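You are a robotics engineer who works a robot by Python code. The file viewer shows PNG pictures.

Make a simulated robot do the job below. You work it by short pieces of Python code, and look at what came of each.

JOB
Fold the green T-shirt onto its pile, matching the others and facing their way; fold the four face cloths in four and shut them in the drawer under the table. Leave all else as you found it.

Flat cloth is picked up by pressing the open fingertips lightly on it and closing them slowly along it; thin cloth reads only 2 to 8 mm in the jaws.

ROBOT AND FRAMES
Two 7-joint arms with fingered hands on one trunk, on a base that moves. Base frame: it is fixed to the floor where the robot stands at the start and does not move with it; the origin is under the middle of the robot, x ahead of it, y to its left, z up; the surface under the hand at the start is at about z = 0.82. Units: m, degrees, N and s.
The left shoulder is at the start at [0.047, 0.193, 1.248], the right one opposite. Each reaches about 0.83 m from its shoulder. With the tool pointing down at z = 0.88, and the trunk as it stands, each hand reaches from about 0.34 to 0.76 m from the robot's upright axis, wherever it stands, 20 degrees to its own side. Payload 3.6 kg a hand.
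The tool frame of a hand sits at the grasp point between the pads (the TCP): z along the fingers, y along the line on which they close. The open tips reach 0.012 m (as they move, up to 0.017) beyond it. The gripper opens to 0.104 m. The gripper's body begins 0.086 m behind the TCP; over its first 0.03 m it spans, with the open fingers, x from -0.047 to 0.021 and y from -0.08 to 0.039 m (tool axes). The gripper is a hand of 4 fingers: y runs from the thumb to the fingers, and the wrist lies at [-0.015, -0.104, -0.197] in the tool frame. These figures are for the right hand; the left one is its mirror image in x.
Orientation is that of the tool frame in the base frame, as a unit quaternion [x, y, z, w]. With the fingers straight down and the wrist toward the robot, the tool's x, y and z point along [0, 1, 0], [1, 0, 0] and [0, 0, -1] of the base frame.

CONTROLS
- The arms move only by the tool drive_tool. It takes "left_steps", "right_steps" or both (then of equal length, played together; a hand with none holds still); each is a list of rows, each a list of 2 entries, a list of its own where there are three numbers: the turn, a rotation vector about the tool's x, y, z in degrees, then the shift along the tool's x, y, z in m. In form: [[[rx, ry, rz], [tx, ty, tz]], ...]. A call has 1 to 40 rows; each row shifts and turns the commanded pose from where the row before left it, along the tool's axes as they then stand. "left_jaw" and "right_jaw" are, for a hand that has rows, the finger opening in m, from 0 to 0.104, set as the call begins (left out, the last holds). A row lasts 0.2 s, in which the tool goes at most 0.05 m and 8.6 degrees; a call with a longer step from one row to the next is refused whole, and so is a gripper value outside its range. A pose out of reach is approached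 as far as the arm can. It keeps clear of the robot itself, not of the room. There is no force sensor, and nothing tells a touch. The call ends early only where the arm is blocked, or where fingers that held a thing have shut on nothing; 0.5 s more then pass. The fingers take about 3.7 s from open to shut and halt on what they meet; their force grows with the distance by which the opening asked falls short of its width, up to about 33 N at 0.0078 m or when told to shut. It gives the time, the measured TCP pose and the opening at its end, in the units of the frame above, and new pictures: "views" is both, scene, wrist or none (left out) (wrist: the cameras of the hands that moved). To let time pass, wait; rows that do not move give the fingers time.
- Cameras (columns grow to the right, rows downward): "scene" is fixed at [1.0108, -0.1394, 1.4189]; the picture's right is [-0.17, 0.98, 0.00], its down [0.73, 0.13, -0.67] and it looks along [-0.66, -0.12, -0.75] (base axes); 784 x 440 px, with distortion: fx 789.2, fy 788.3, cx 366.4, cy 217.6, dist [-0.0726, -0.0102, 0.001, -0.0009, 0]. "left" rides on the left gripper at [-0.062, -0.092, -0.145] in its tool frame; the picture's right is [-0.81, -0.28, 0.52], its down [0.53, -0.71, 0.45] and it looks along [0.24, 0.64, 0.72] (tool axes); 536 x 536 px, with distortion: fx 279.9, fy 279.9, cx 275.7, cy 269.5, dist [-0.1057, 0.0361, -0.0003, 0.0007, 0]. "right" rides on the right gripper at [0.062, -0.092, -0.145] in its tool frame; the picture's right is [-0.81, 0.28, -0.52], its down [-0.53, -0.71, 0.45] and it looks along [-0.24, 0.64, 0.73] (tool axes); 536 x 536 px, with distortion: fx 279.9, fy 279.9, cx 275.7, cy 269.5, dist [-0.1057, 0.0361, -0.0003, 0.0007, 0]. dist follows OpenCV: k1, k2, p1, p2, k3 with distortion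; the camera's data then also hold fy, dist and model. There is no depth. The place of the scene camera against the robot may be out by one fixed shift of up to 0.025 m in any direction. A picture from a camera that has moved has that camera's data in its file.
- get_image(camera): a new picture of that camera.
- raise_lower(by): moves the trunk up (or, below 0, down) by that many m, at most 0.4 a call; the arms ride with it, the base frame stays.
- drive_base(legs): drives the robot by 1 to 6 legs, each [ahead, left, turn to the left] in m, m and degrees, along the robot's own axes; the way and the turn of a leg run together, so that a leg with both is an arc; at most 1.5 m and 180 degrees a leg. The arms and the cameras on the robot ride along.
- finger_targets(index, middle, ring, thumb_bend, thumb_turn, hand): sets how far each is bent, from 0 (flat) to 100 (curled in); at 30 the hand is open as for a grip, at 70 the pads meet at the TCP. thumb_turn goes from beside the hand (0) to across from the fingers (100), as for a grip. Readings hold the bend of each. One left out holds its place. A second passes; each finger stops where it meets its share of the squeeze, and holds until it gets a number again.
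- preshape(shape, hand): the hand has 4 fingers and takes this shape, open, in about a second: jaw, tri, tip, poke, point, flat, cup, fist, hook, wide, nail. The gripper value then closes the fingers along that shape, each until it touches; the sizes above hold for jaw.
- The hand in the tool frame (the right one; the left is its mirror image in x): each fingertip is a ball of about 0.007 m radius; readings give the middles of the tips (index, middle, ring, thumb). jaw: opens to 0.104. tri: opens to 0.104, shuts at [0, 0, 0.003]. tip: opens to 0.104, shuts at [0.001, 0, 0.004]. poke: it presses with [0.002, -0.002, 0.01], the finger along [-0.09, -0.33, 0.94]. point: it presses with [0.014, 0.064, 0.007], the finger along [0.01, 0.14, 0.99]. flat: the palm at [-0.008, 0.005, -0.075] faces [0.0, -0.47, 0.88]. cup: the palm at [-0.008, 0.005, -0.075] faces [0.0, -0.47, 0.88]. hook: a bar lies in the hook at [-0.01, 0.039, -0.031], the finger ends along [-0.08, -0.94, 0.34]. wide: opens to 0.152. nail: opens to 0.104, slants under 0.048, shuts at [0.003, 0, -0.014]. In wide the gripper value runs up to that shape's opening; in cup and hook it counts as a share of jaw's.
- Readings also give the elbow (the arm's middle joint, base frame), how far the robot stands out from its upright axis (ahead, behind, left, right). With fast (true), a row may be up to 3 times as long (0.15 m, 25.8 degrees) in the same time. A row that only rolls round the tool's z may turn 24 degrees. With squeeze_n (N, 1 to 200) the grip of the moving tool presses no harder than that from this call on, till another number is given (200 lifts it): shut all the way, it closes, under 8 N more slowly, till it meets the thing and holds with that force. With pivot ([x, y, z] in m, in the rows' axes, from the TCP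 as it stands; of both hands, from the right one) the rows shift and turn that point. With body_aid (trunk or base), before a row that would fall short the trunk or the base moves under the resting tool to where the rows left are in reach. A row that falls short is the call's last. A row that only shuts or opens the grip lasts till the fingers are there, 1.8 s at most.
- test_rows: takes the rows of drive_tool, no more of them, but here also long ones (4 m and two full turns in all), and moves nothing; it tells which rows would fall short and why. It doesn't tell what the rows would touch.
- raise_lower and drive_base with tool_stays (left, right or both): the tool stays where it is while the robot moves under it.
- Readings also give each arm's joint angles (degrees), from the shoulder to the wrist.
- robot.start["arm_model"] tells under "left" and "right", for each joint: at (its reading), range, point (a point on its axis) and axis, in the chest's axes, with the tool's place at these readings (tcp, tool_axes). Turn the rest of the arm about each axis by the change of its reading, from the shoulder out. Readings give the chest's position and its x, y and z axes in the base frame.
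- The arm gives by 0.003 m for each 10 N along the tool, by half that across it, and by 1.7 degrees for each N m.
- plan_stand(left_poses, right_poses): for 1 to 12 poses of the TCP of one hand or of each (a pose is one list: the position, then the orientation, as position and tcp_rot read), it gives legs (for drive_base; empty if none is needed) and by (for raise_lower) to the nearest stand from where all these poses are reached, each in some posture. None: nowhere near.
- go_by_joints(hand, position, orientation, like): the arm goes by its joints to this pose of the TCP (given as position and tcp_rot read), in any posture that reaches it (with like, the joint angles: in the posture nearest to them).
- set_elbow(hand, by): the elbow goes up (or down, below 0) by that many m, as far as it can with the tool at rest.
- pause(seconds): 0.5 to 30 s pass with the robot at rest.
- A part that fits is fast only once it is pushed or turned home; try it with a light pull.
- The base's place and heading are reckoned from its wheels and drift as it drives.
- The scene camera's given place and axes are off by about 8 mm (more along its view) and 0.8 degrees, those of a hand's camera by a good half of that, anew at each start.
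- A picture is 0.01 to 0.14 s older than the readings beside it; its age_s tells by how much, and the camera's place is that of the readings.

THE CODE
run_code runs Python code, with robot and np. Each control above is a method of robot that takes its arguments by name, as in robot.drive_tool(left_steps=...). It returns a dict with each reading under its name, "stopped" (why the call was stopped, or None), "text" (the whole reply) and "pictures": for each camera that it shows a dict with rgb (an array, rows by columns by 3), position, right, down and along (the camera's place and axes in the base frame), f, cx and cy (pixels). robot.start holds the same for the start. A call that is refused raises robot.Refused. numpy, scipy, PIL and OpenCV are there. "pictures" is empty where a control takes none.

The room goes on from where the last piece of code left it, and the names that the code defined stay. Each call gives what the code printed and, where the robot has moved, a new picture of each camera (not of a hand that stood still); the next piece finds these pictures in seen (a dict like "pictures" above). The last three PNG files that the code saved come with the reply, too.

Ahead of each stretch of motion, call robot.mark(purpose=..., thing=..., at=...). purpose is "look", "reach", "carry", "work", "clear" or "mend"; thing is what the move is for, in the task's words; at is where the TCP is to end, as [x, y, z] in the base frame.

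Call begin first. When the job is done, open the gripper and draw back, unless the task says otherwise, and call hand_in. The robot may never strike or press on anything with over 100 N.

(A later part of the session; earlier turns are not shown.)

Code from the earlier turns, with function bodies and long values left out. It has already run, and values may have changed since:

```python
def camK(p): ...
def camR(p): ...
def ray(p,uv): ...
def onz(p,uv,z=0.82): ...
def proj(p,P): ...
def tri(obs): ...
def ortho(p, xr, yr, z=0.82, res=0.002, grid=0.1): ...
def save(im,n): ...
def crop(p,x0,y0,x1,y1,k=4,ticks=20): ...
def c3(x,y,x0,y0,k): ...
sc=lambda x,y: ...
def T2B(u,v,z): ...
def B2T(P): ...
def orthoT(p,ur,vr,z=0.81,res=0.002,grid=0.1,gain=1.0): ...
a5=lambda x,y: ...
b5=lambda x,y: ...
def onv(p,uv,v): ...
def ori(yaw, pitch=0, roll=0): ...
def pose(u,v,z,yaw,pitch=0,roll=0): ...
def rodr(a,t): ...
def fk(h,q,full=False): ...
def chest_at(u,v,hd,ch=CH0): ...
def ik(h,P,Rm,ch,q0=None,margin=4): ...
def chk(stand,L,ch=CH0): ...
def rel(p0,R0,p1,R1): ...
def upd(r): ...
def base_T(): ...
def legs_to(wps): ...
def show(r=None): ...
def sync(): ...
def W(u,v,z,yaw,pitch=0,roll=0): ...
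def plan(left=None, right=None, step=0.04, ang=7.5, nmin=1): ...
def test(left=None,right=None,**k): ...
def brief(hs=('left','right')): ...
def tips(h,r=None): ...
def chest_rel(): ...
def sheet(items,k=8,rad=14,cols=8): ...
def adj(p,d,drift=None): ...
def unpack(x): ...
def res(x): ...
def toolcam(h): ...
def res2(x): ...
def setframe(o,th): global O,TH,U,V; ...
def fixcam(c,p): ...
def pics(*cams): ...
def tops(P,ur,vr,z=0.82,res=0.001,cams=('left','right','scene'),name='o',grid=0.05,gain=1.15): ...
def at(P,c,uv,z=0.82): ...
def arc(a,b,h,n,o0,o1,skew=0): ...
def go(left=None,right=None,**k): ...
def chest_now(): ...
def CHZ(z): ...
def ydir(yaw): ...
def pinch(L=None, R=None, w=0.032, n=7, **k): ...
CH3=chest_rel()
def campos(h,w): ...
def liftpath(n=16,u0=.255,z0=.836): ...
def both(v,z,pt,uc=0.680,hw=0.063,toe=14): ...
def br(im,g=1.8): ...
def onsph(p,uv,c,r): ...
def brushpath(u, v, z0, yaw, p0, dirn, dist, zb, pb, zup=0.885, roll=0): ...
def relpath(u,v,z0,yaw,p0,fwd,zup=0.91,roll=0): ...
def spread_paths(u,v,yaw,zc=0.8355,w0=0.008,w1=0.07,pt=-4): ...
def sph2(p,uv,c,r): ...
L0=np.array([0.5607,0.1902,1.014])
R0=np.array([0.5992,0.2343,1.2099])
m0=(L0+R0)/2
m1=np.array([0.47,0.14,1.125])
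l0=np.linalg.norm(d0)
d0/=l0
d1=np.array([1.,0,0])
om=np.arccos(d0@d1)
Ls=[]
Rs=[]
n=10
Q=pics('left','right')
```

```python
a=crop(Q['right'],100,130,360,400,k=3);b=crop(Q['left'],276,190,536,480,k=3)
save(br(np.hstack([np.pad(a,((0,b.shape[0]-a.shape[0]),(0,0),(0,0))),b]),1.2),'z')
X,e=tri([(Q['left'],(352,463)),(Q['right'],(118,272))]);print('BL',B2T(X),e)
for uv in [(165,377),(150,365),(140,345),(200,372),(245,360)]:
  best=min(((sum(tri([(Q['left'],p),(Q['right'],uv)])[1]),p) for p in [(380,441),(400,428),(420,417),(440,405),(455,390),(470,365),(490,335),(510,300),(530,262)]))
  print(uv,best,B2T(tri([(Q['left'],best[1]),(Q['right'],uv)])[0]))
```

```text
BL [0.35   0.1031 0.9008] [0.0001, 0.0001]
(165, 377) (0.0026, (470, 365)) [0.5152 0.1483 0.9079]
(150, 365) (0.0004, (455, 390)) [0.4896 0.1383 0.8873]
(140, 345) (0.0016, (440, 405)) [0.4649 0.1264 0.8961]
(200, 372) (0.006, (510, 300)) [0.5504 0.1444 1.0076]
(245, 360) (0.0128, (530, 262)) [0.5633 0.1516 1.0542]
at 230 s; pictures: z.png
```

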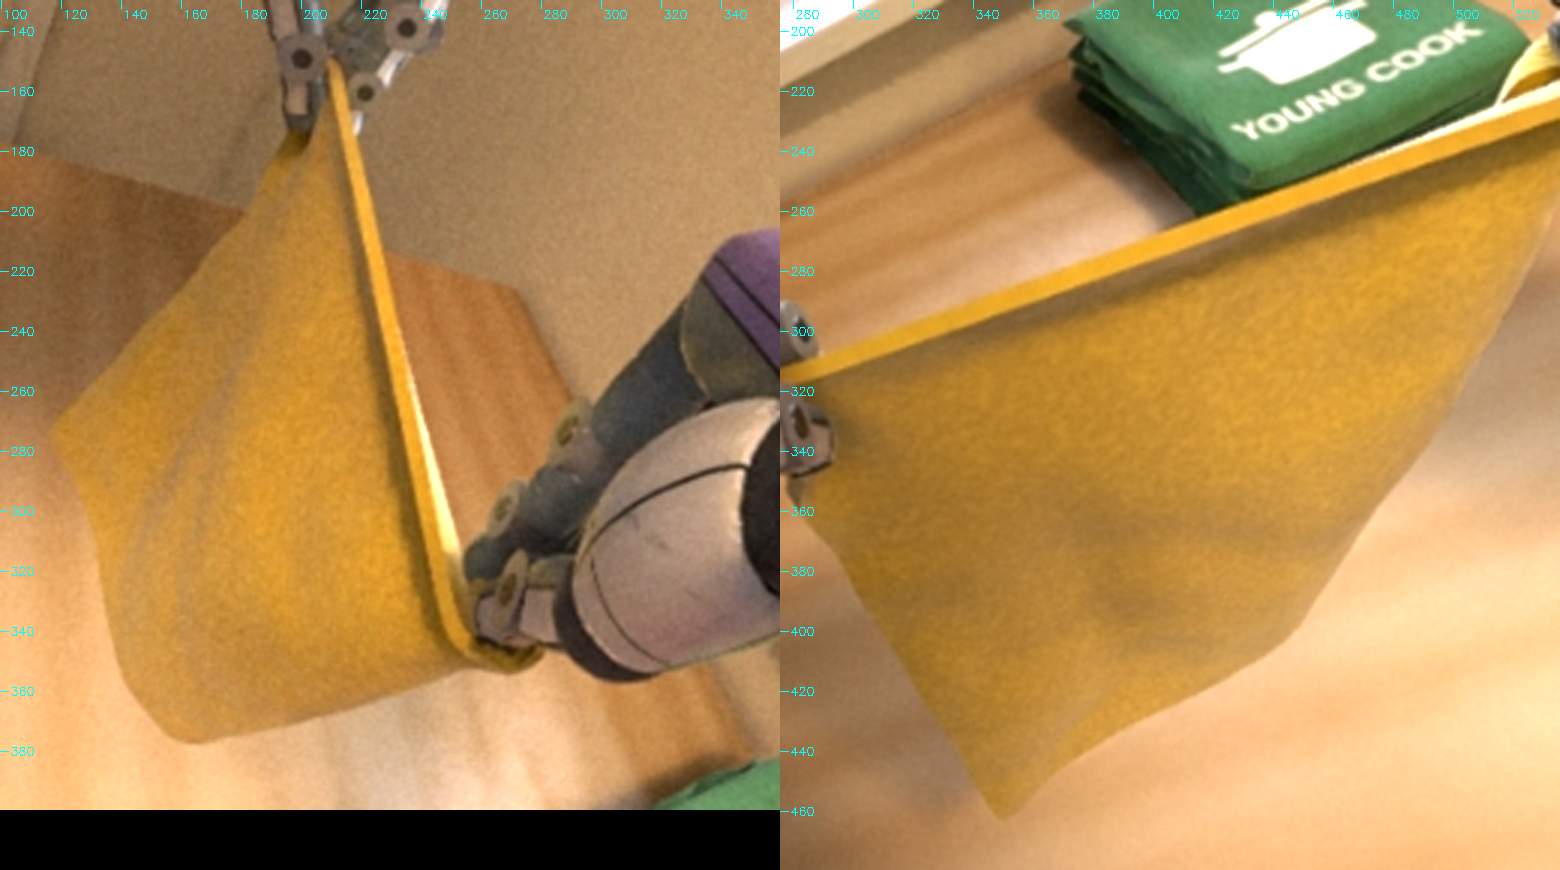

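```python
show()
for yr,pr,rr,yl in ((55,10,10,65),(45,10,15,60),(60,15,20,70)):
    Ls=[W(0.372,0.14,1.125,yl,10,-10)];Rs=[W(0.57,0.165,1.125,yr,pr,rr)]
    test(left=Ls,right=Rs,step=0.03,ang=8)
chk((0.529,-0.317,90),[('right',(0.57,0.165,1.125,50,10,15)),('left',(0.372,0.14,1.125,62,10,-10)),('right',(0.57,0.08,0.85,60,-10,10)),('left',(0.372,0.08,0.85,70,-10,-10))],CH3)
print({k:(np.round(v['range'])) for k,v in enumerate(robot.start['arm_model']['right']['joints'])} if 'joints' in robot.start['arm_model']['right'] else robot.start['arm_model']['right'])
```

```text
stopped: None t 229.9 base [ 0.529 -0.317 90.019] out [0.51, 0.26, 0.52, 0.48] trunk [-0.437, 0.1] chest [ 0.5293 -0.2761  1.2131] pitch 24.9
  left [0.3723 0.1388 1.1244] w 0.0 q [103.4, 60.4, -55.9, 138.4, 58.2, -89.9, 73.5] el [ 0.076 -0.085  1.186]
  right [0.5663 0.1394 1.125 ] w 0.0 q [93.4, 45.4, -46.4, 124.1, 77.3, -71.3, 16.9] el [ 0.928 -0.03   1.138]
12 rows: every row is in reach
left fingertips at the last pose, as now bent (base frame): [[0.707, -0.452, 1.123], [0.691, -0.443, 1.12], [0.681, -0.43, 1.12], [0.696, -0.455, 1.121]]
right fingertips at the last pose, as now bent (base frame): [[0.894, -0.49, 1.122], [0.903, -0.506, 1.119], [0.909, -0.522, 1.119], [0.89, -0.501, 1.121]]
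13 rows: every row is in reach
left fingertips at the last pose, as now bent (base frame): [[0.707, -0.453, 1.123], [0.692, -0.442, 1.12], [0.683, -0.429, 1.12], [0.695, -0.455, 1.121]]
right fingertips at the last pose, as now bent (base frame): [[0.896, -0.49, 1.123], [0.902, -0.507, 1.119], [0.905, -0.524, 1.117], [0.89, -0.5, 1.121]]
11 rows: every row is in reach
left fingertips at the last pose, as now bent (base frame): [[0.707, -0.452, 1.123], [0.691, -0.443, 1.12], [0.679, -0.432, 1.12], [0.696, -0.455, 1.121]]
right fingertips at the last pose, as now bent (base frame): [[0.893, -0.489, 1.124], [0.904, -0.504, 1.118], [0.911, -0.519, 1.114], [0.89, -0.501, 1.121]]
r (0.57, 0.165, 1.125, 50, 10, 15) OK  [ 132   24  -90  121   63 -111  133] [0.82 0.03 1.3 ]
l (0.372, 0.14, 1.125, 62, 10, -10) OK  [  69   29   -1  127   63 -111   20] [ 0.19 -0.04  1.03]
r (0.57, 0.08, 0.85, 60, -10, 10) OK  [  48   21  -51  126    6 -111   88] [ 0.81 -0.12  0.94]
l (0.372, 0.08, 0.85, 70, -10, -10) OK  [ 28  21  -5 126  34 -97   7] [ 0.23 -0.21  0.92]
{'at': [-7.67, 71.05, 37.12, 125.39, 65.78, -72.14, 24.02], 'range': [[-66.0, 170.0], [-23.0, 147.0], [-147.0, 147.0], [2.0, 144.0], [-164.0, 164.0], [-115.0, 115.0], [-172.0, 172.0]], 'point': [[0.02, -0.1246, 0.0], [0.02, -0.1926, 0.0], [0.0159, -0.2811, -0.0301], [0.0317, -0.4934, -0.087], [0.1128, -0.4835, -0.0352], [0.256, -0.4075, 0.0746], [0.3021, -0.4075, 0.0446]], 'axis': [[0.0, -1.0, 0.0], [-0.9911, 0.0, 0.1335], [-0.0433, -0.9458, -0.3218], [-0.4974, -0.2589, 0.828], [0.7314, 0.3881, 0.5607], [0.2213, -0.9129, 0.3431], [0.8382, -0.0017, -0.5453]], 'slides': [False, False, False, False, False, False, False], 'tcp': [0.4215, -0.3929, -0.0752], 'tool_axes': [[0.0007, 1.0, -0.0021], [0.94, 0.0001, 0.3413], [0.3413, -0.0022, -0.94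]]}
at 232 s; pictures: scene
```

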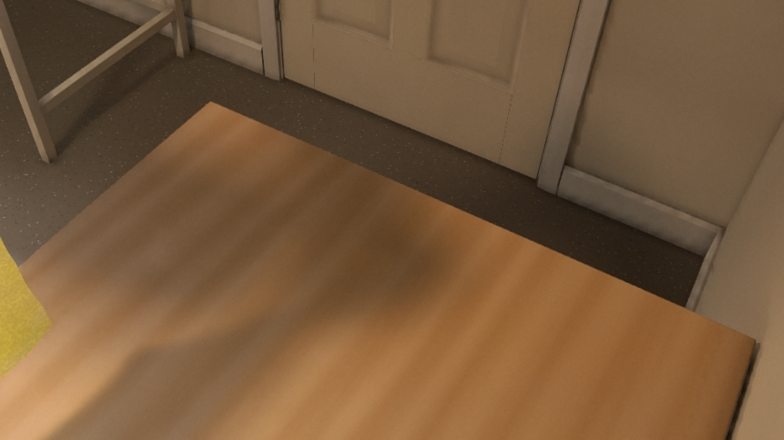

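```python
Ls=[W(0.338,0.265,1.115,66,10,-10)];Rs=[W(0.533,0.28,1.115,52,10,15)]
robot.mark(purpose='carry',thing='yellow face cloth',at=list(map(float,Rs[-1][0])))
go(left=Ls,right=Rs,step=0.03,ang=8)
robot.pause(seconds=0.6)
Q=pics('left','right','scene')
save(np.hstack([br(Q['left']['rgb'],1.2),br(Q['right']['rgb'],1.2)]),'lr')
```

```text
l [0.3379 0.2651 1.1149] err mm [-0.1  0.1 -0.1] deg [-0.2  0.2  0.2] w 0.0 bend [69.0, 72.0, 72.0, 72.0, 100.0] tipz [0.0046, 0.0025, 0.0, 0.0026] tipy [0.0035, -0.001, 0.0001, -0.0067] el [ 0.09 -0.06  1.17]
r [0.5335 0.2798 1.1152] err mm [ 0.5 -0.2  0.2] deg [-0.2 -0.1 -0.2] w 0.0 bend [66.0, 71.0, 72.0, 70.0, 100.0] tipz [0.0057, 0.0049, 0.0008, 0.0037] tipy [0.0061, 0.0041, -0.0003, -0.0038] el [0.75 0.05 1.16]
at 236 s; pictures: scene, right, left, lr.png
```

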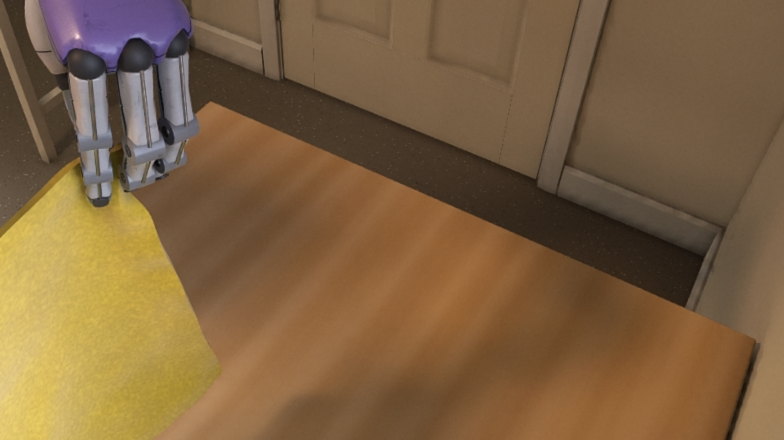

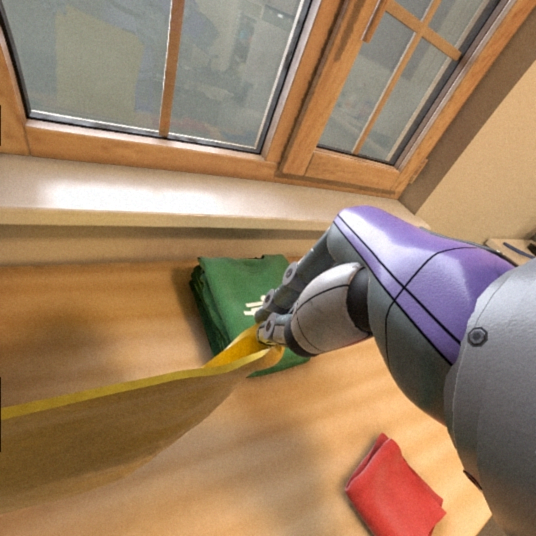

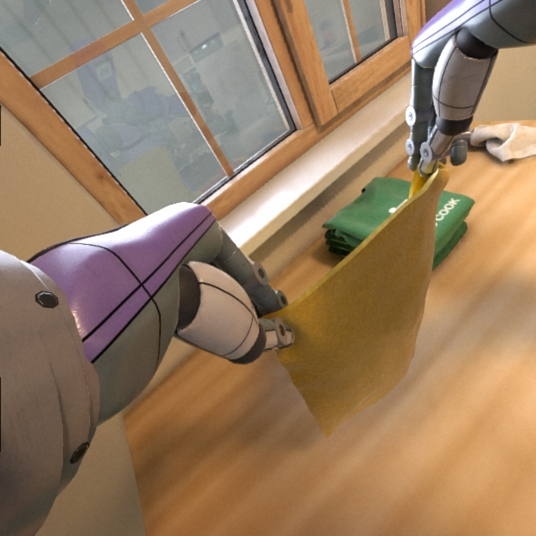

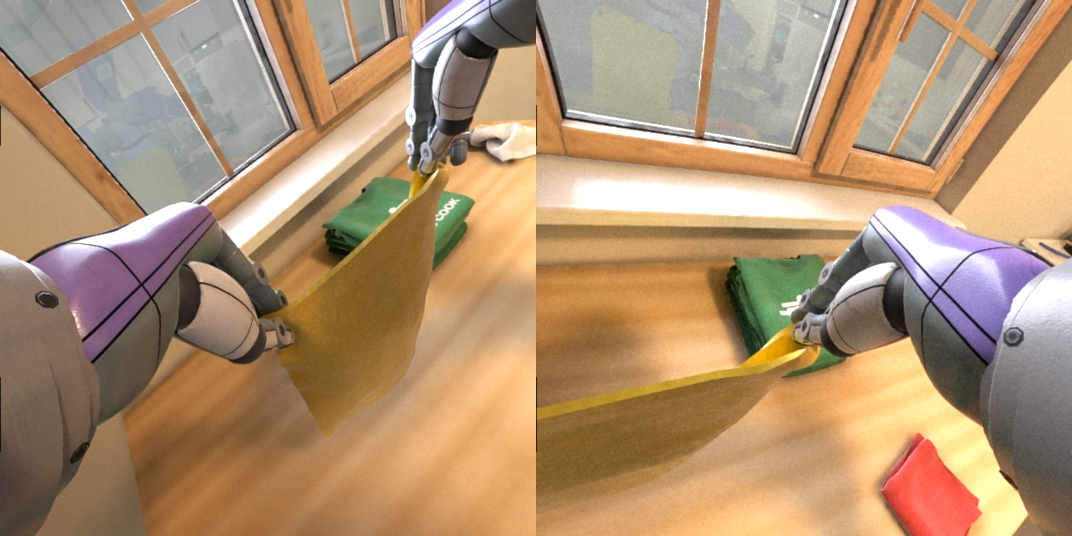

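```python
a=crop(Q['right'],20,0,200,150,k=4);a=np.clip((a.astype(float)-a.mean())*4+128,0,255).astype(np.uint8)
b=crop(Q['right'],120,290,320,440,k=4);c=crop(Q['left'],300,140,480,450,k=3)
save(np.hstack([a,br(b,1.2)]),'z');save(br(c,1.4),'z2')
X,e=tri([(Q['left'],(329,436)),(Q['scene'],(221,370))]);print('BL',B2T(X),e)
```

```text
BL [0.306  0.2727 0.8894] [0.0004, 0.0004]
at 236 s; pictures: z.png, z2.png
```

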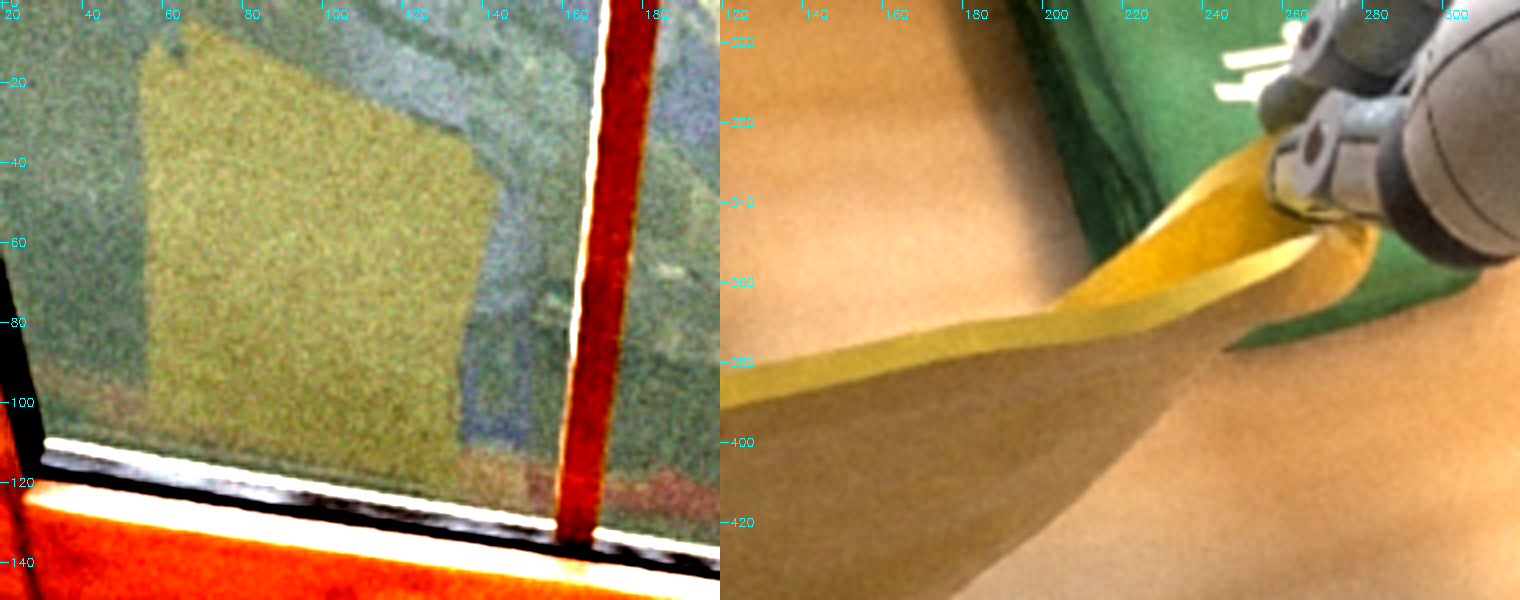

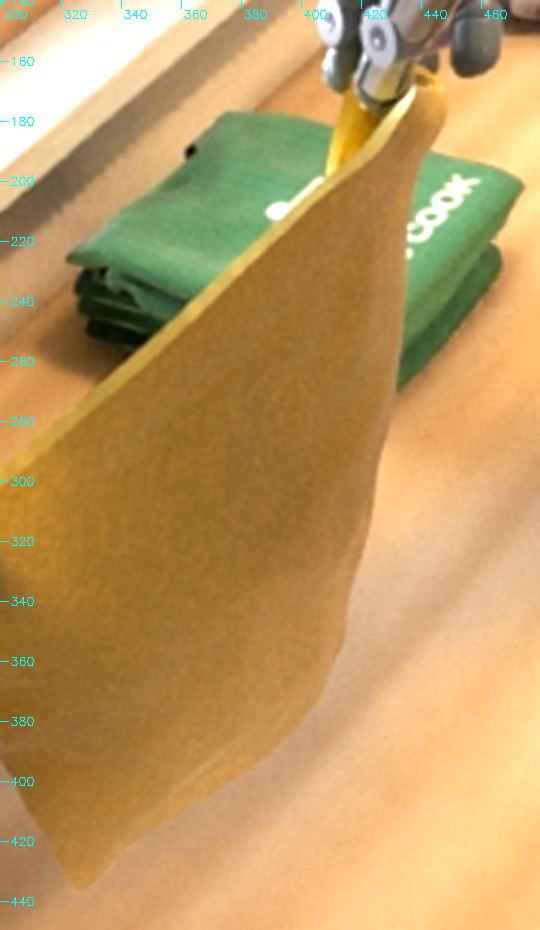

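```python
def laypath(u0,u1,v0,vt,v1,z0,zt,z1,o0,o1,n=9,bulge=0.45):
    o0=np.array(o0,float);o1=np.array(o1,float);P=[]
    P.append(W(u0,(v0+vt)/2+0.005*np.sign(vt-v0),z0-(z0-zt)*0.35,*o0));P.append(W(u0,vt,z0-(z0-zt)*0.75,*o0))
    for i in range(n+1):
        t=i/n;a=t*np.pi/2
        fv=bulge*np.sin(a)+(1-bulge)*t;fz=bulge*(1-np.cos(a))+(1-bulge)*t
        P.append(W(u0+(u1-u0)*t,vt+(v1-vt)*fv+0.004*np.sign(v1-vt)*(1-t),zt+(z1-zt)*fz,*(o0+(o1-o0)*t)))
    return P
Ls=laypath(0.338,0.338,0.265,0.30,0.068,1.115,1.047,0.848,(66,10,-10),(78,14,-5))
Rs=laypath(0.533,0.536,0.28,0.305,0.07,1.115,1.047,0.852,(52,10,15),(58,8,10))
test(left=Ls,right=Rs,step=0.04,ang=8)
```

```text
12 rows: every row is in reach
left fingertips at the last pose, as now bent (base frame): [[0.649, -0.505, 0.845], [0.632, -0.498, 0.843], [0.619, -0.488, 0.845], [0.638, -0.508, 0.843]]
right fingertips at the last pose, as now bent (base frame): [[0.828, -0.565, 0.848], [0.838, -0.581, 0.845], [0.844, -0.597, 0.845], [0.823, -0.576, 0.848]]
at 238 s; pictures: scene
```

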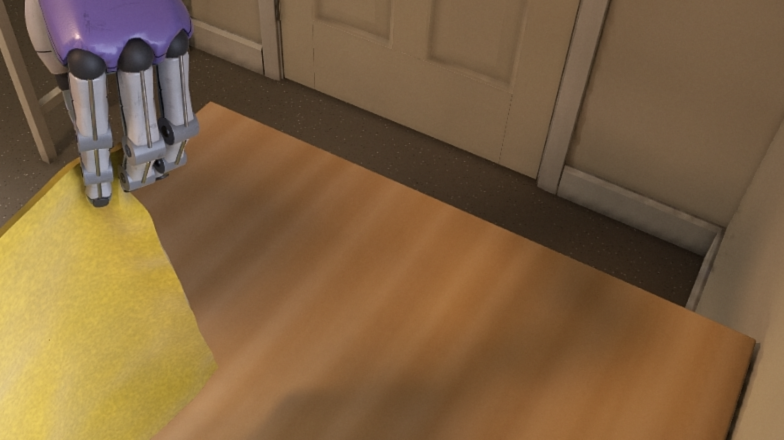

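```python
robot.mark(purpose='work',thing='yellow face cloth',at=list(map(float,Rs[-1][0])))
go(left=Ls,right=Rs,step=0.04,ang=8)
Q=pics('left','right','scene')
save(np.hstack([br(Q['left']['rgb'],1.2),br(Q['right']['rgb'],1.2)]),'lr')
tops(Q,(0.25,0.65),(0,0.4),z=0.822,res=0.0007)
```

```text
l [0.338  0.0686 0.8477] err mm [ 0.   0.6 -0.3] deg [-0.1 -0.   0.3] w 0.0 bend [69.0, 72.0, 72.0, 72.0, 100.0] tipz [0.0044, 0.0029, 0.0, 0.0026] tipy [0.0041, -0.0021, 0.0001, -0.0067] el [ 0.04 -0.21  1.11]
r [0.5366 0.0707 0.8509] err mm [ 0.6  0.7 -1.1] deg [-0.2  0.1 -0.2] w 0.0 bend [66.0, 71.0, 72.0, 70.0, 100.0] tipz [0.0057, 0.0049, 0.0008, 0.0026] tipy [0.0061, 0.0041, -0.0003, -0.0024] el [0.78 0.02 1.07]
at 241 s; pictures: scene, right, left, lr.png, o.png
```

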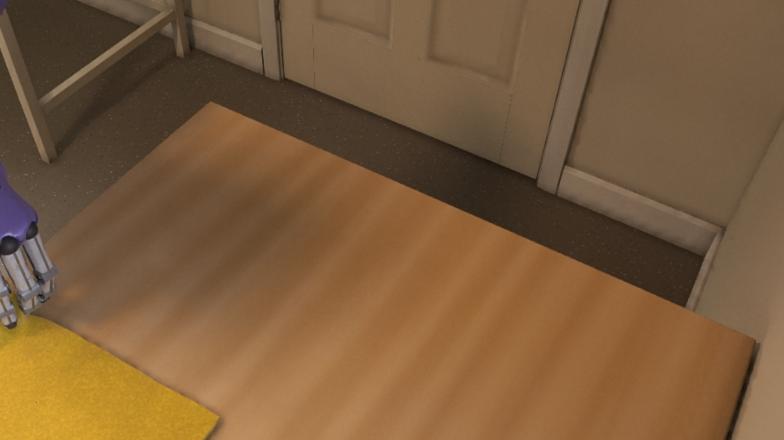

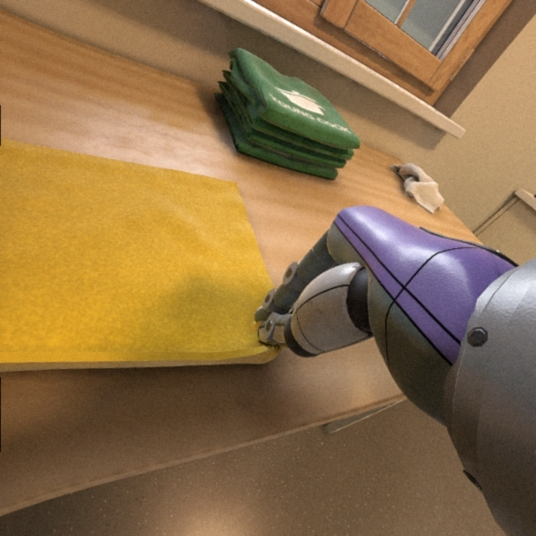

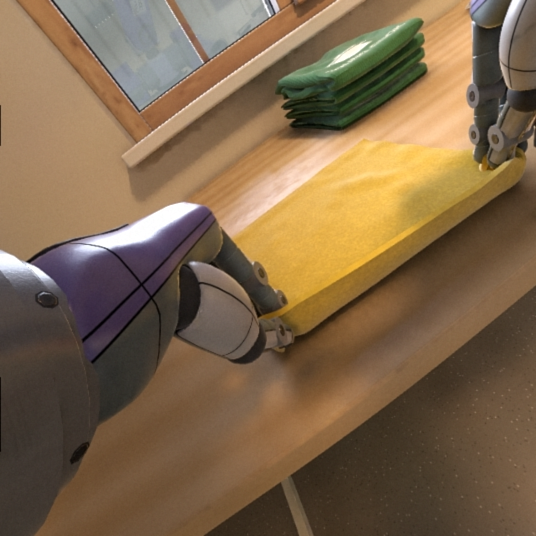

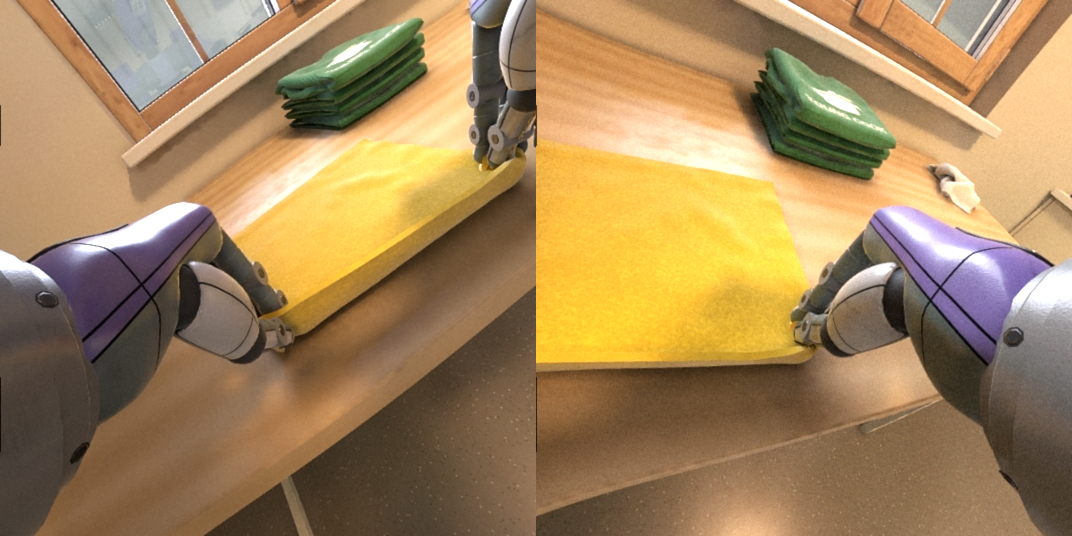

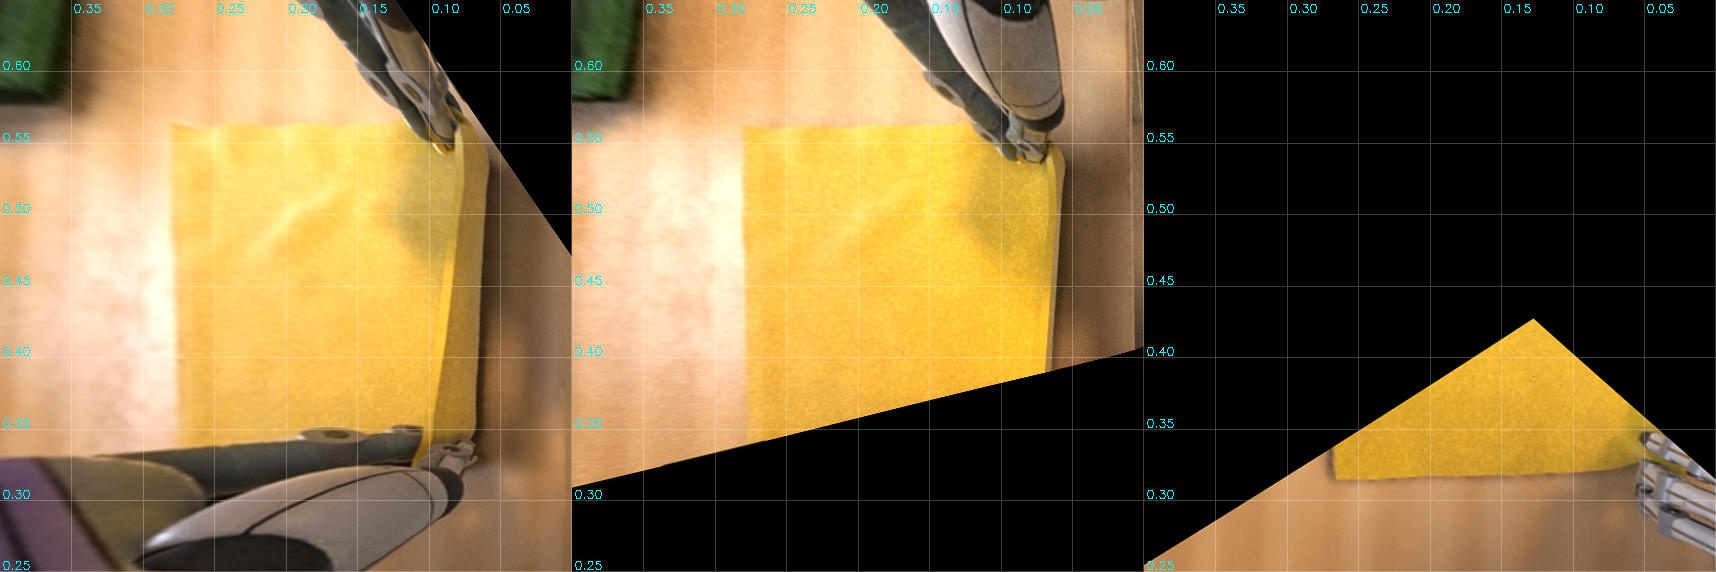

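```python
robot.mark(purpose='mend',thing='yellow face cloth corner',at=list(map(float,T2B(0.54,0.05,0.885))))
Rs=[W(0.5366,0.07,0.852,58,8,10),W(0.5366,0.069,0.853,58,7,9),W(0.537,0.067,0.855,59,6,8),W(0.538,0.064,0.858,61,4,6),W(0.539,0.061,0.863,65,2,4),W(0.54,0.057,0.87,71,0,2),W(0.541,0.053,0.877,78,0,0),W(0.541,0.05,0.882,85,0,0),W(0.541,0.05,0.882,90,0,0)]
go(right=Rs,rj=0.03,step=0.03,ang=8)
Q=pics('left','right')
tops(Q,(0.25,0.65),(0,0.4),z=0.822,res=0.0007,cams=('left','right'))
```

```text
r [0.542  0.0505 0.8811] err mm [ 1.   0.5 -0.9] deg [-0.2 -0.2 -0.3] w 0.0319 bend [58.0, 59.0, 58.0, 57.0, 100.0] tipz [0.0048, 0.0037, 0.0016, 0.0027] tipy [0.0223, 0.0212, 0.0229, -0.0237] el [0.83 0.03 1.13]
at 243 s; pictures: scene, right, o.png
```

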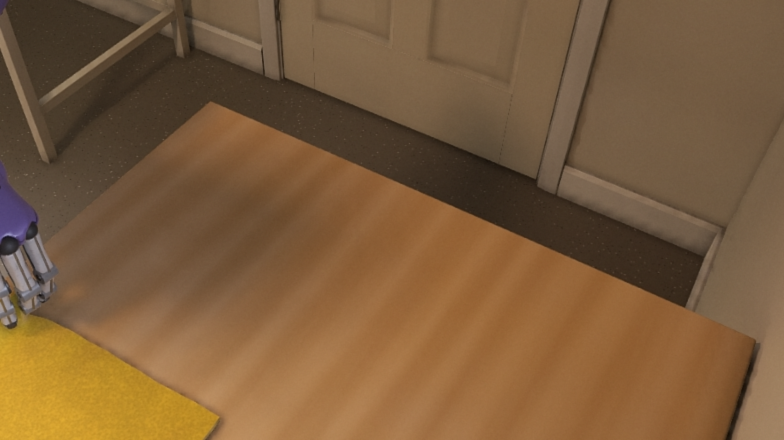

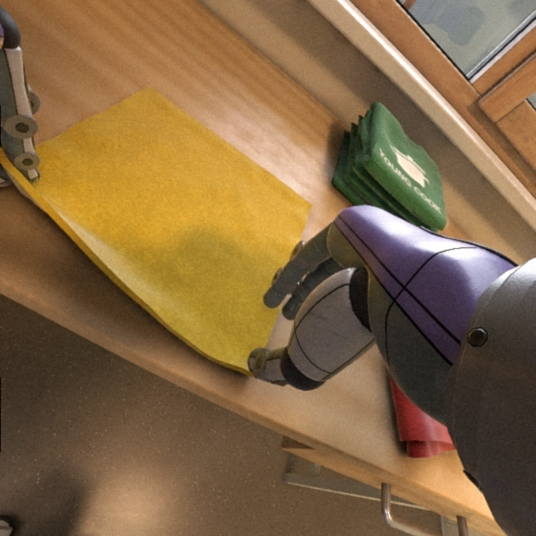

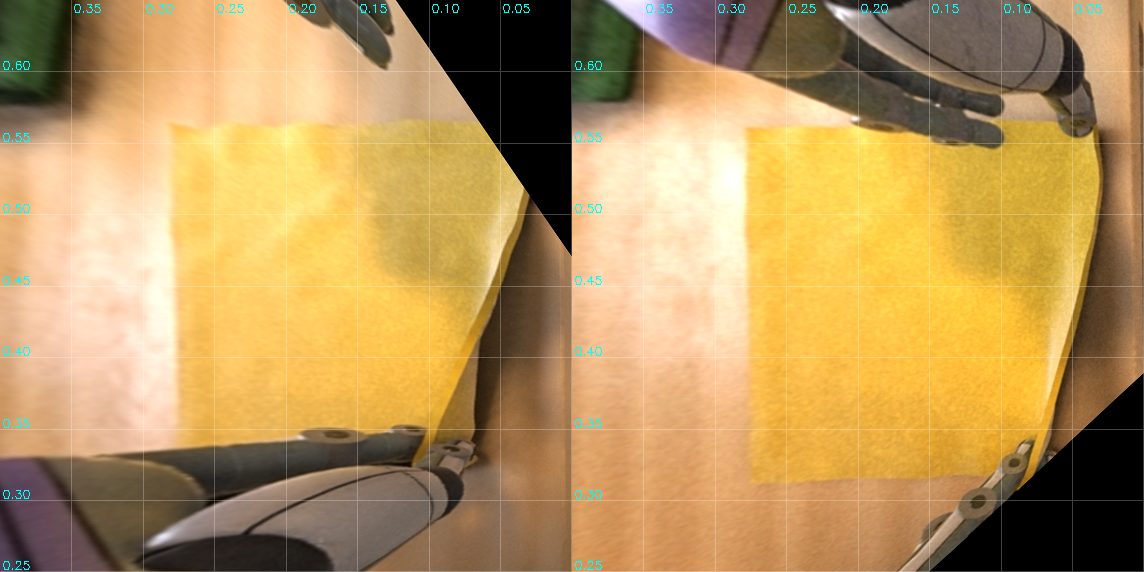

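```python
robot.mark(purpose='reach',thing='yellow face cloth corner',at=list(map(float,T2B(0.541,0.062,0.8315))))
pinch(R=(0.541,0.049,0.8315,90,0.012),w=0.03)
Q=pics('left','right')
save(br(np.hstack([crop(Q['right'],180,270,340,400,k=4),crop(Q['left'],200,270,360,400,k=4)]),1.3),'z')
```

```text
r [0.5424 0.0507 0.8335] err mm [1.4 1.7 2. ] deg [-0.6 -0.1 -0.2] w 0.0319 bend [59.0, 60.0, 58.0, 57.0, 100.0] tipz [0.0044, 0.0028, 0.0016, 0.0027] tipy [0.0213, 0.0213, 0.0229, -0.0237] el [0.83 0.02 1.1 ]
r [0.541  0.0627 0.8337] err mm [0.  1.7 2.2] deg [-0.5 -0.  -0.2] w 0.0048 bend [70.0, 70.0, 70.0, 68.0, 100.0] tipz [0.0026, 0.0022, 0.0016, -0.0006] tipy [0.0088, 0.0082, 0.0053, -0.0028] el [0.83 0.02 1.11]
at 247 s; pictures: scene, right, z.png
```

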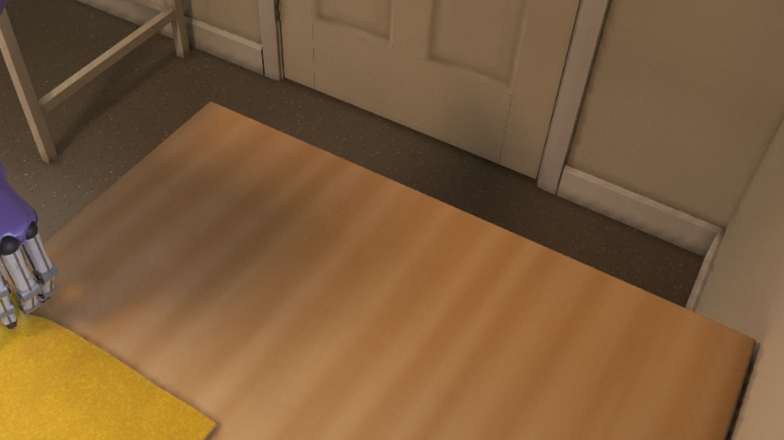

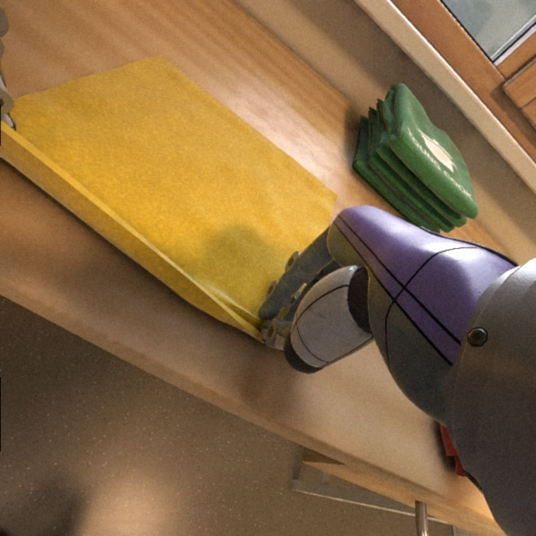

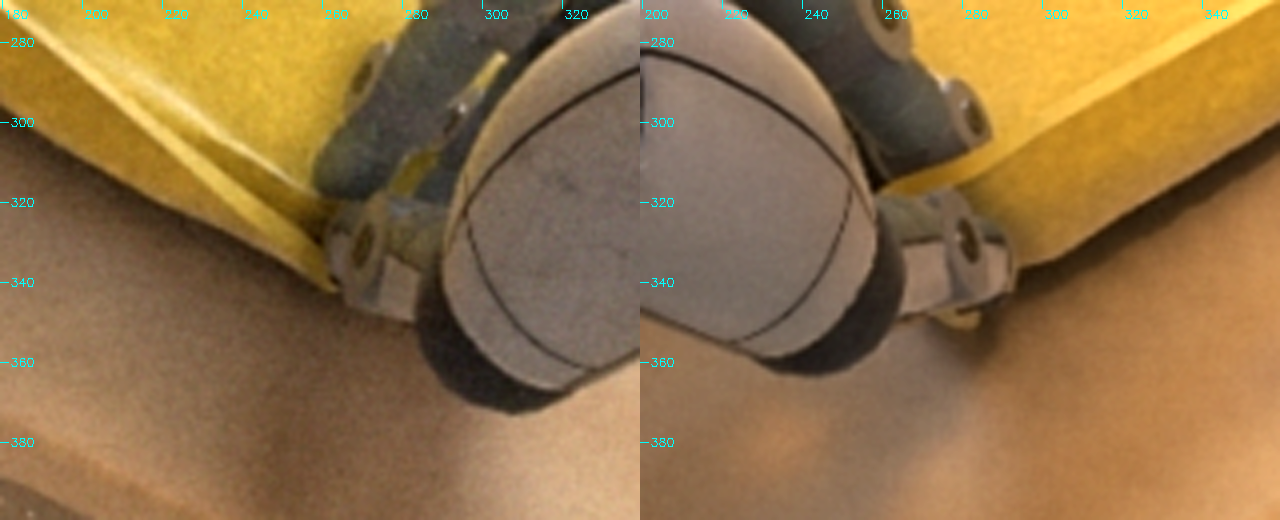

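```python
Q=pics('left','right','scene')
print(at(Q,'right',(161,56),0.821),at(Q,'right',(335,194),0.821),at(Q,'scene',(215,425),0.821))
vf=(at(Q,'right',(161,56),0.821)[1],at(Q,'right',(335,194),0.821)[1])
Ls=arc((0.338,0.0686,0.848),(0.338,vf[0]-0.046,0.849),0.062,10,(78,14),(88,-18))
Rs=arc((0.541,0.062,0.834),(0.541,vf[1]-0.050,0.848),0.072,10,(90,0),(90,-14))
robot.mark(purpose='work',thing='yellow face cloth first fold',at=list(map(float,Rs[-1][0])))
go(left=Ls,right=Rs,step=0.04,ang=8)
Q=pics('left','right','scene')
tops(Q,(0.25,0.65),(0,0.4),z=0.822,res=0.0007)
```

```text
[0.3216 0.2785 0.821 ] [0.5666 0.2687 0.821 ] [0.3221 0.2674 0.821 ]
l [0.3386 0.2329 0.8489] err mm [ 0.6  0.4 -0.1] deg [-0.3 -0.3  0.3] w 0.0 bend [69.0, 72.0, 72.0, 73.0, 100.0] tipz [0.0054, 0.0029, 0.0, 0.0033] tipy [0.0045, -0.0021, 0.0001, -0.005] el [ 0.15 -0.04  1.07]
r [0.5413 0.2197 0.8477] err mm [ 0.3  1.  -0.3] deg [-0.2 -0.1  0. ] w 0.0 bend [67.0, 70.0, 71.0, 74.0, 100.0] tipz [0.0057, 0.0042, 0.0005, -0.0009] tipy [0.0093, 0.0066, 0.0014, 0.0023] el [0.8  0.04 1.14]
at 249 s; pictures: scene, right, left, o.png
```

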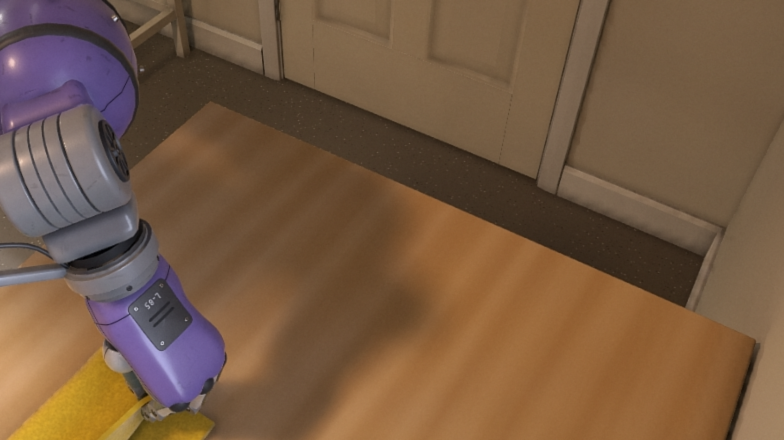

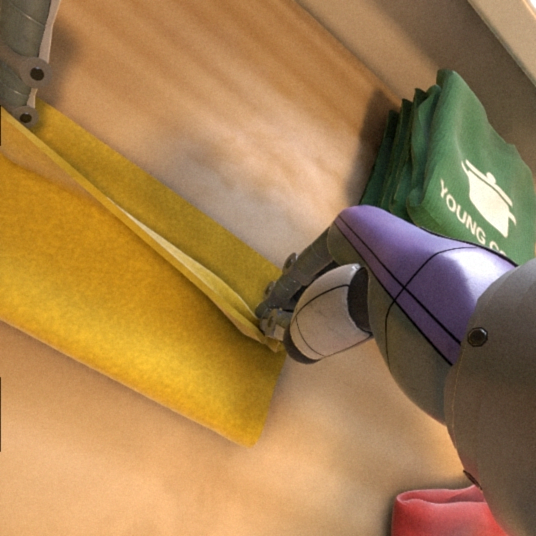

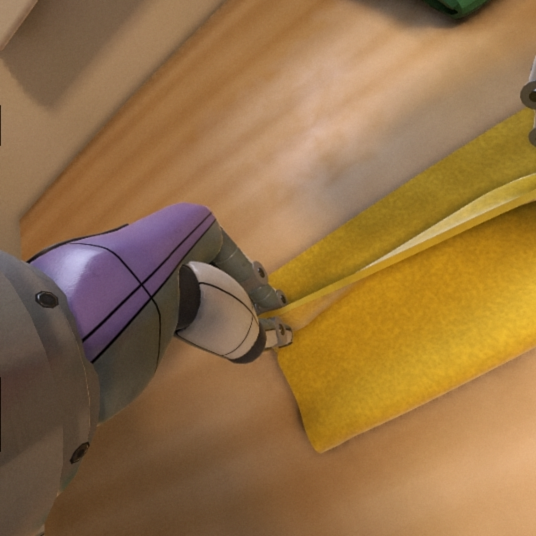

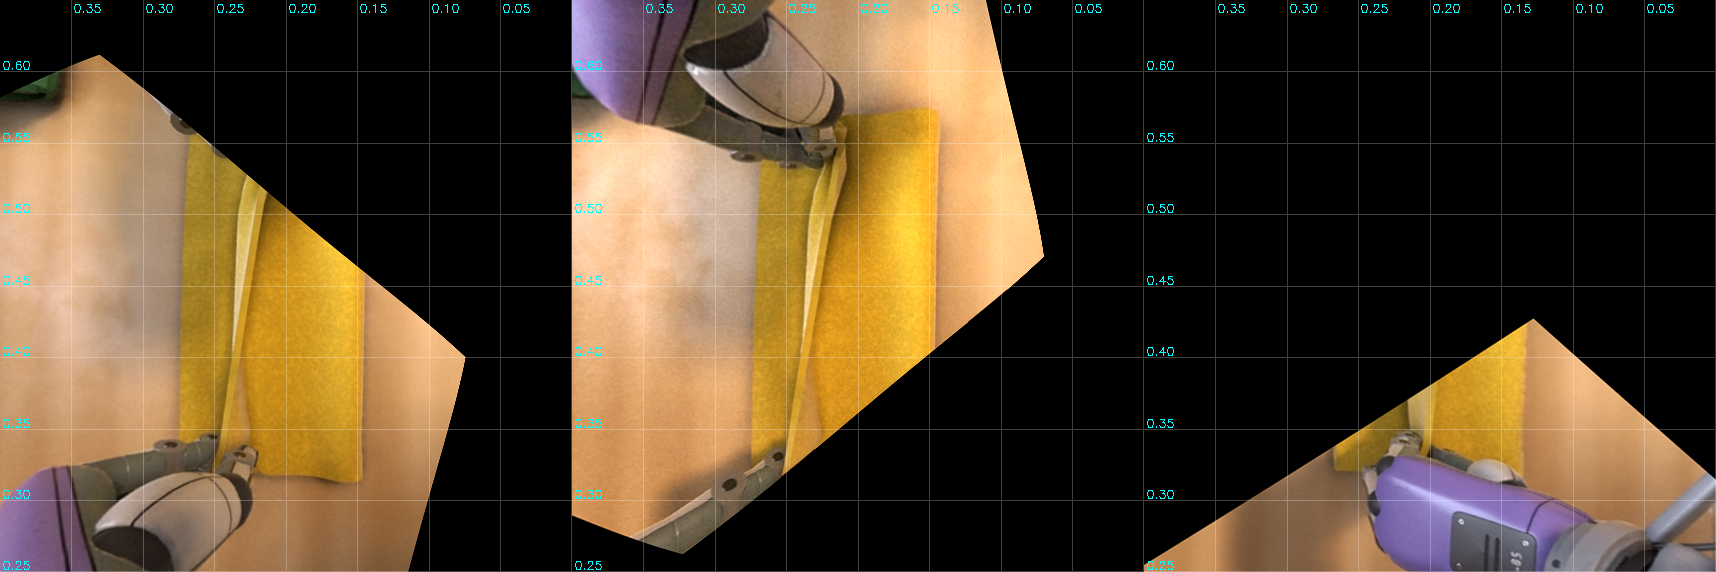

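```python
robot.mark(purpose='clear',thing='yellow face cloth',at=list(map(float,T2B(0.541,0.26,0.91))))
Ls=relpath(0.338,0.2325,0.849,88,-18,0.05);Rs=relpath(0.541,0.2187,0.848,90,-14,0.05)
go(left=Ls,right=Rs,lj=0.044,rj=0.06,step=0.03,ang=8)
Q=pics('left','right','scene')
tops(Q,(0.25,0.65),(0,0.4),z=0.824,res=0.0007)
```

```text
l [0.3402 0.2825 0.9098] err mm [ 0.4  0.1 -0.2] deg [-0.2 -0.2  0.2] w 0.0447 bend [53.0, 53.0, 53.0, 53.0, 100.0] tipz [0.0042, 0.0039, -0.0003, 0.0029] tipy [0.0292, 0.0288, 0.0293, -0.0298] el [ 0.14 -0.05  1.08]
r [0.5413 0.2691 0.9093] err mm [ 0.3  0.4 -0.7] deg [-0.1 -0.1 -0.2] w 0.0594 bend [47.0, 47.0, 47.0, 48.0, 100.0] tipz [0.0038, 0.0039, 0.0, 0.0026] tipy [0.0372, 0.0371, 0.0371, -0.0382] el [0.81 0.04 1.17]
at 253 s; pictures: scene, right, left, o.png
```

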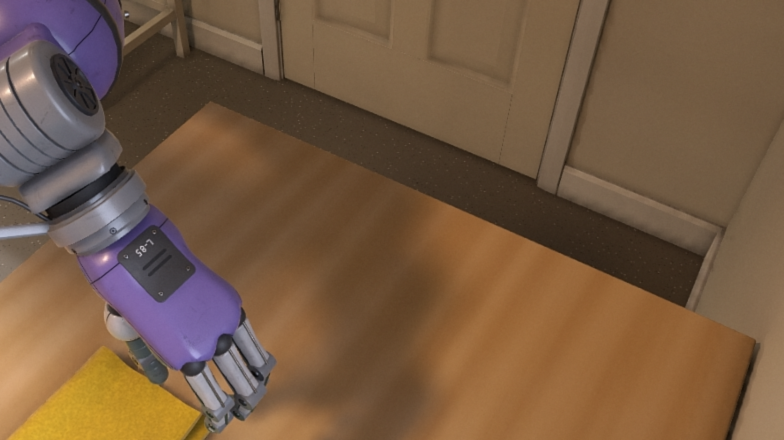

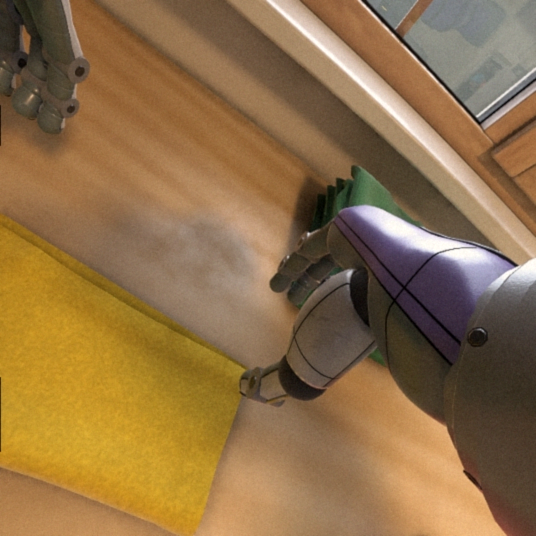

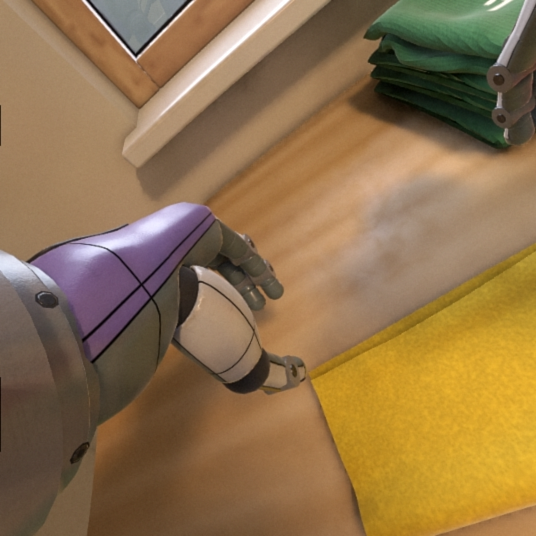

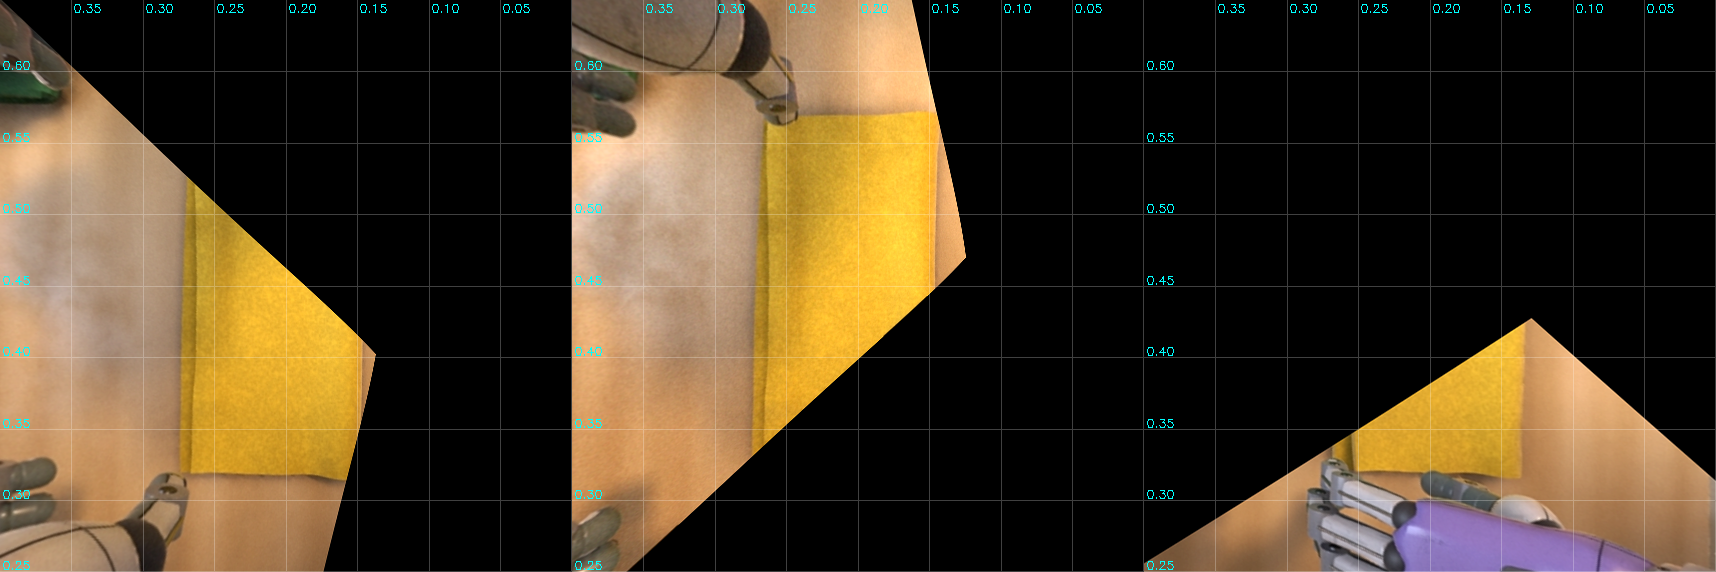

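```python
robot.mark(purpose='reach',thing='yellow face cloth short end',at=list(map(float,T2B(0.339,0.204,0.8335))))
Ls=[W(0.335,0.225,0.895,25,5),W(0.339,0.204,0.862,0,7)]
Rs=[W(0.68,0.2,0.99,95,5),W(0.72,0.17,1.0,97,5)]
go(left=Ls,right=Rs,step=0.04,ang=8.4,rj=0.04)
Q=pics('left')
tops(Q,(0.25,0.65),(0.05,0.35),z=0.824,res=0.0007,cams=('left',))
```

```text
l [0.3388 0.2045 0.8618] err mm [-0.2  0.5 -0.2] deg [-0.3  0.1  0.3] w 0.0447 bend [53.0, 53.0, 53.0, 53.0, 100.0] tipz [0.0042, 0.0039, -0.0003, 0.0029] tipy [0.0292, 0.0288, 0.0293, -0.0298] el [ 0.14 -0.06  1.07]
r [0.7206 0.1708 0.9995] err mm [ 0.6  0.8 -0.5] deg [-0.1 -0.   0.1] w 0.0409 bend [55.0, 55.0, 55.0, 53.0, 100.0] tipz [0.0037, 0.0038, -0.0007, 0.003] tipy [0.0271, 0.0274, 0.028, -0.0278] el [ 0.99 -0.1   1.22]
at 256 s; pictures: scene, right, left, o.png
```

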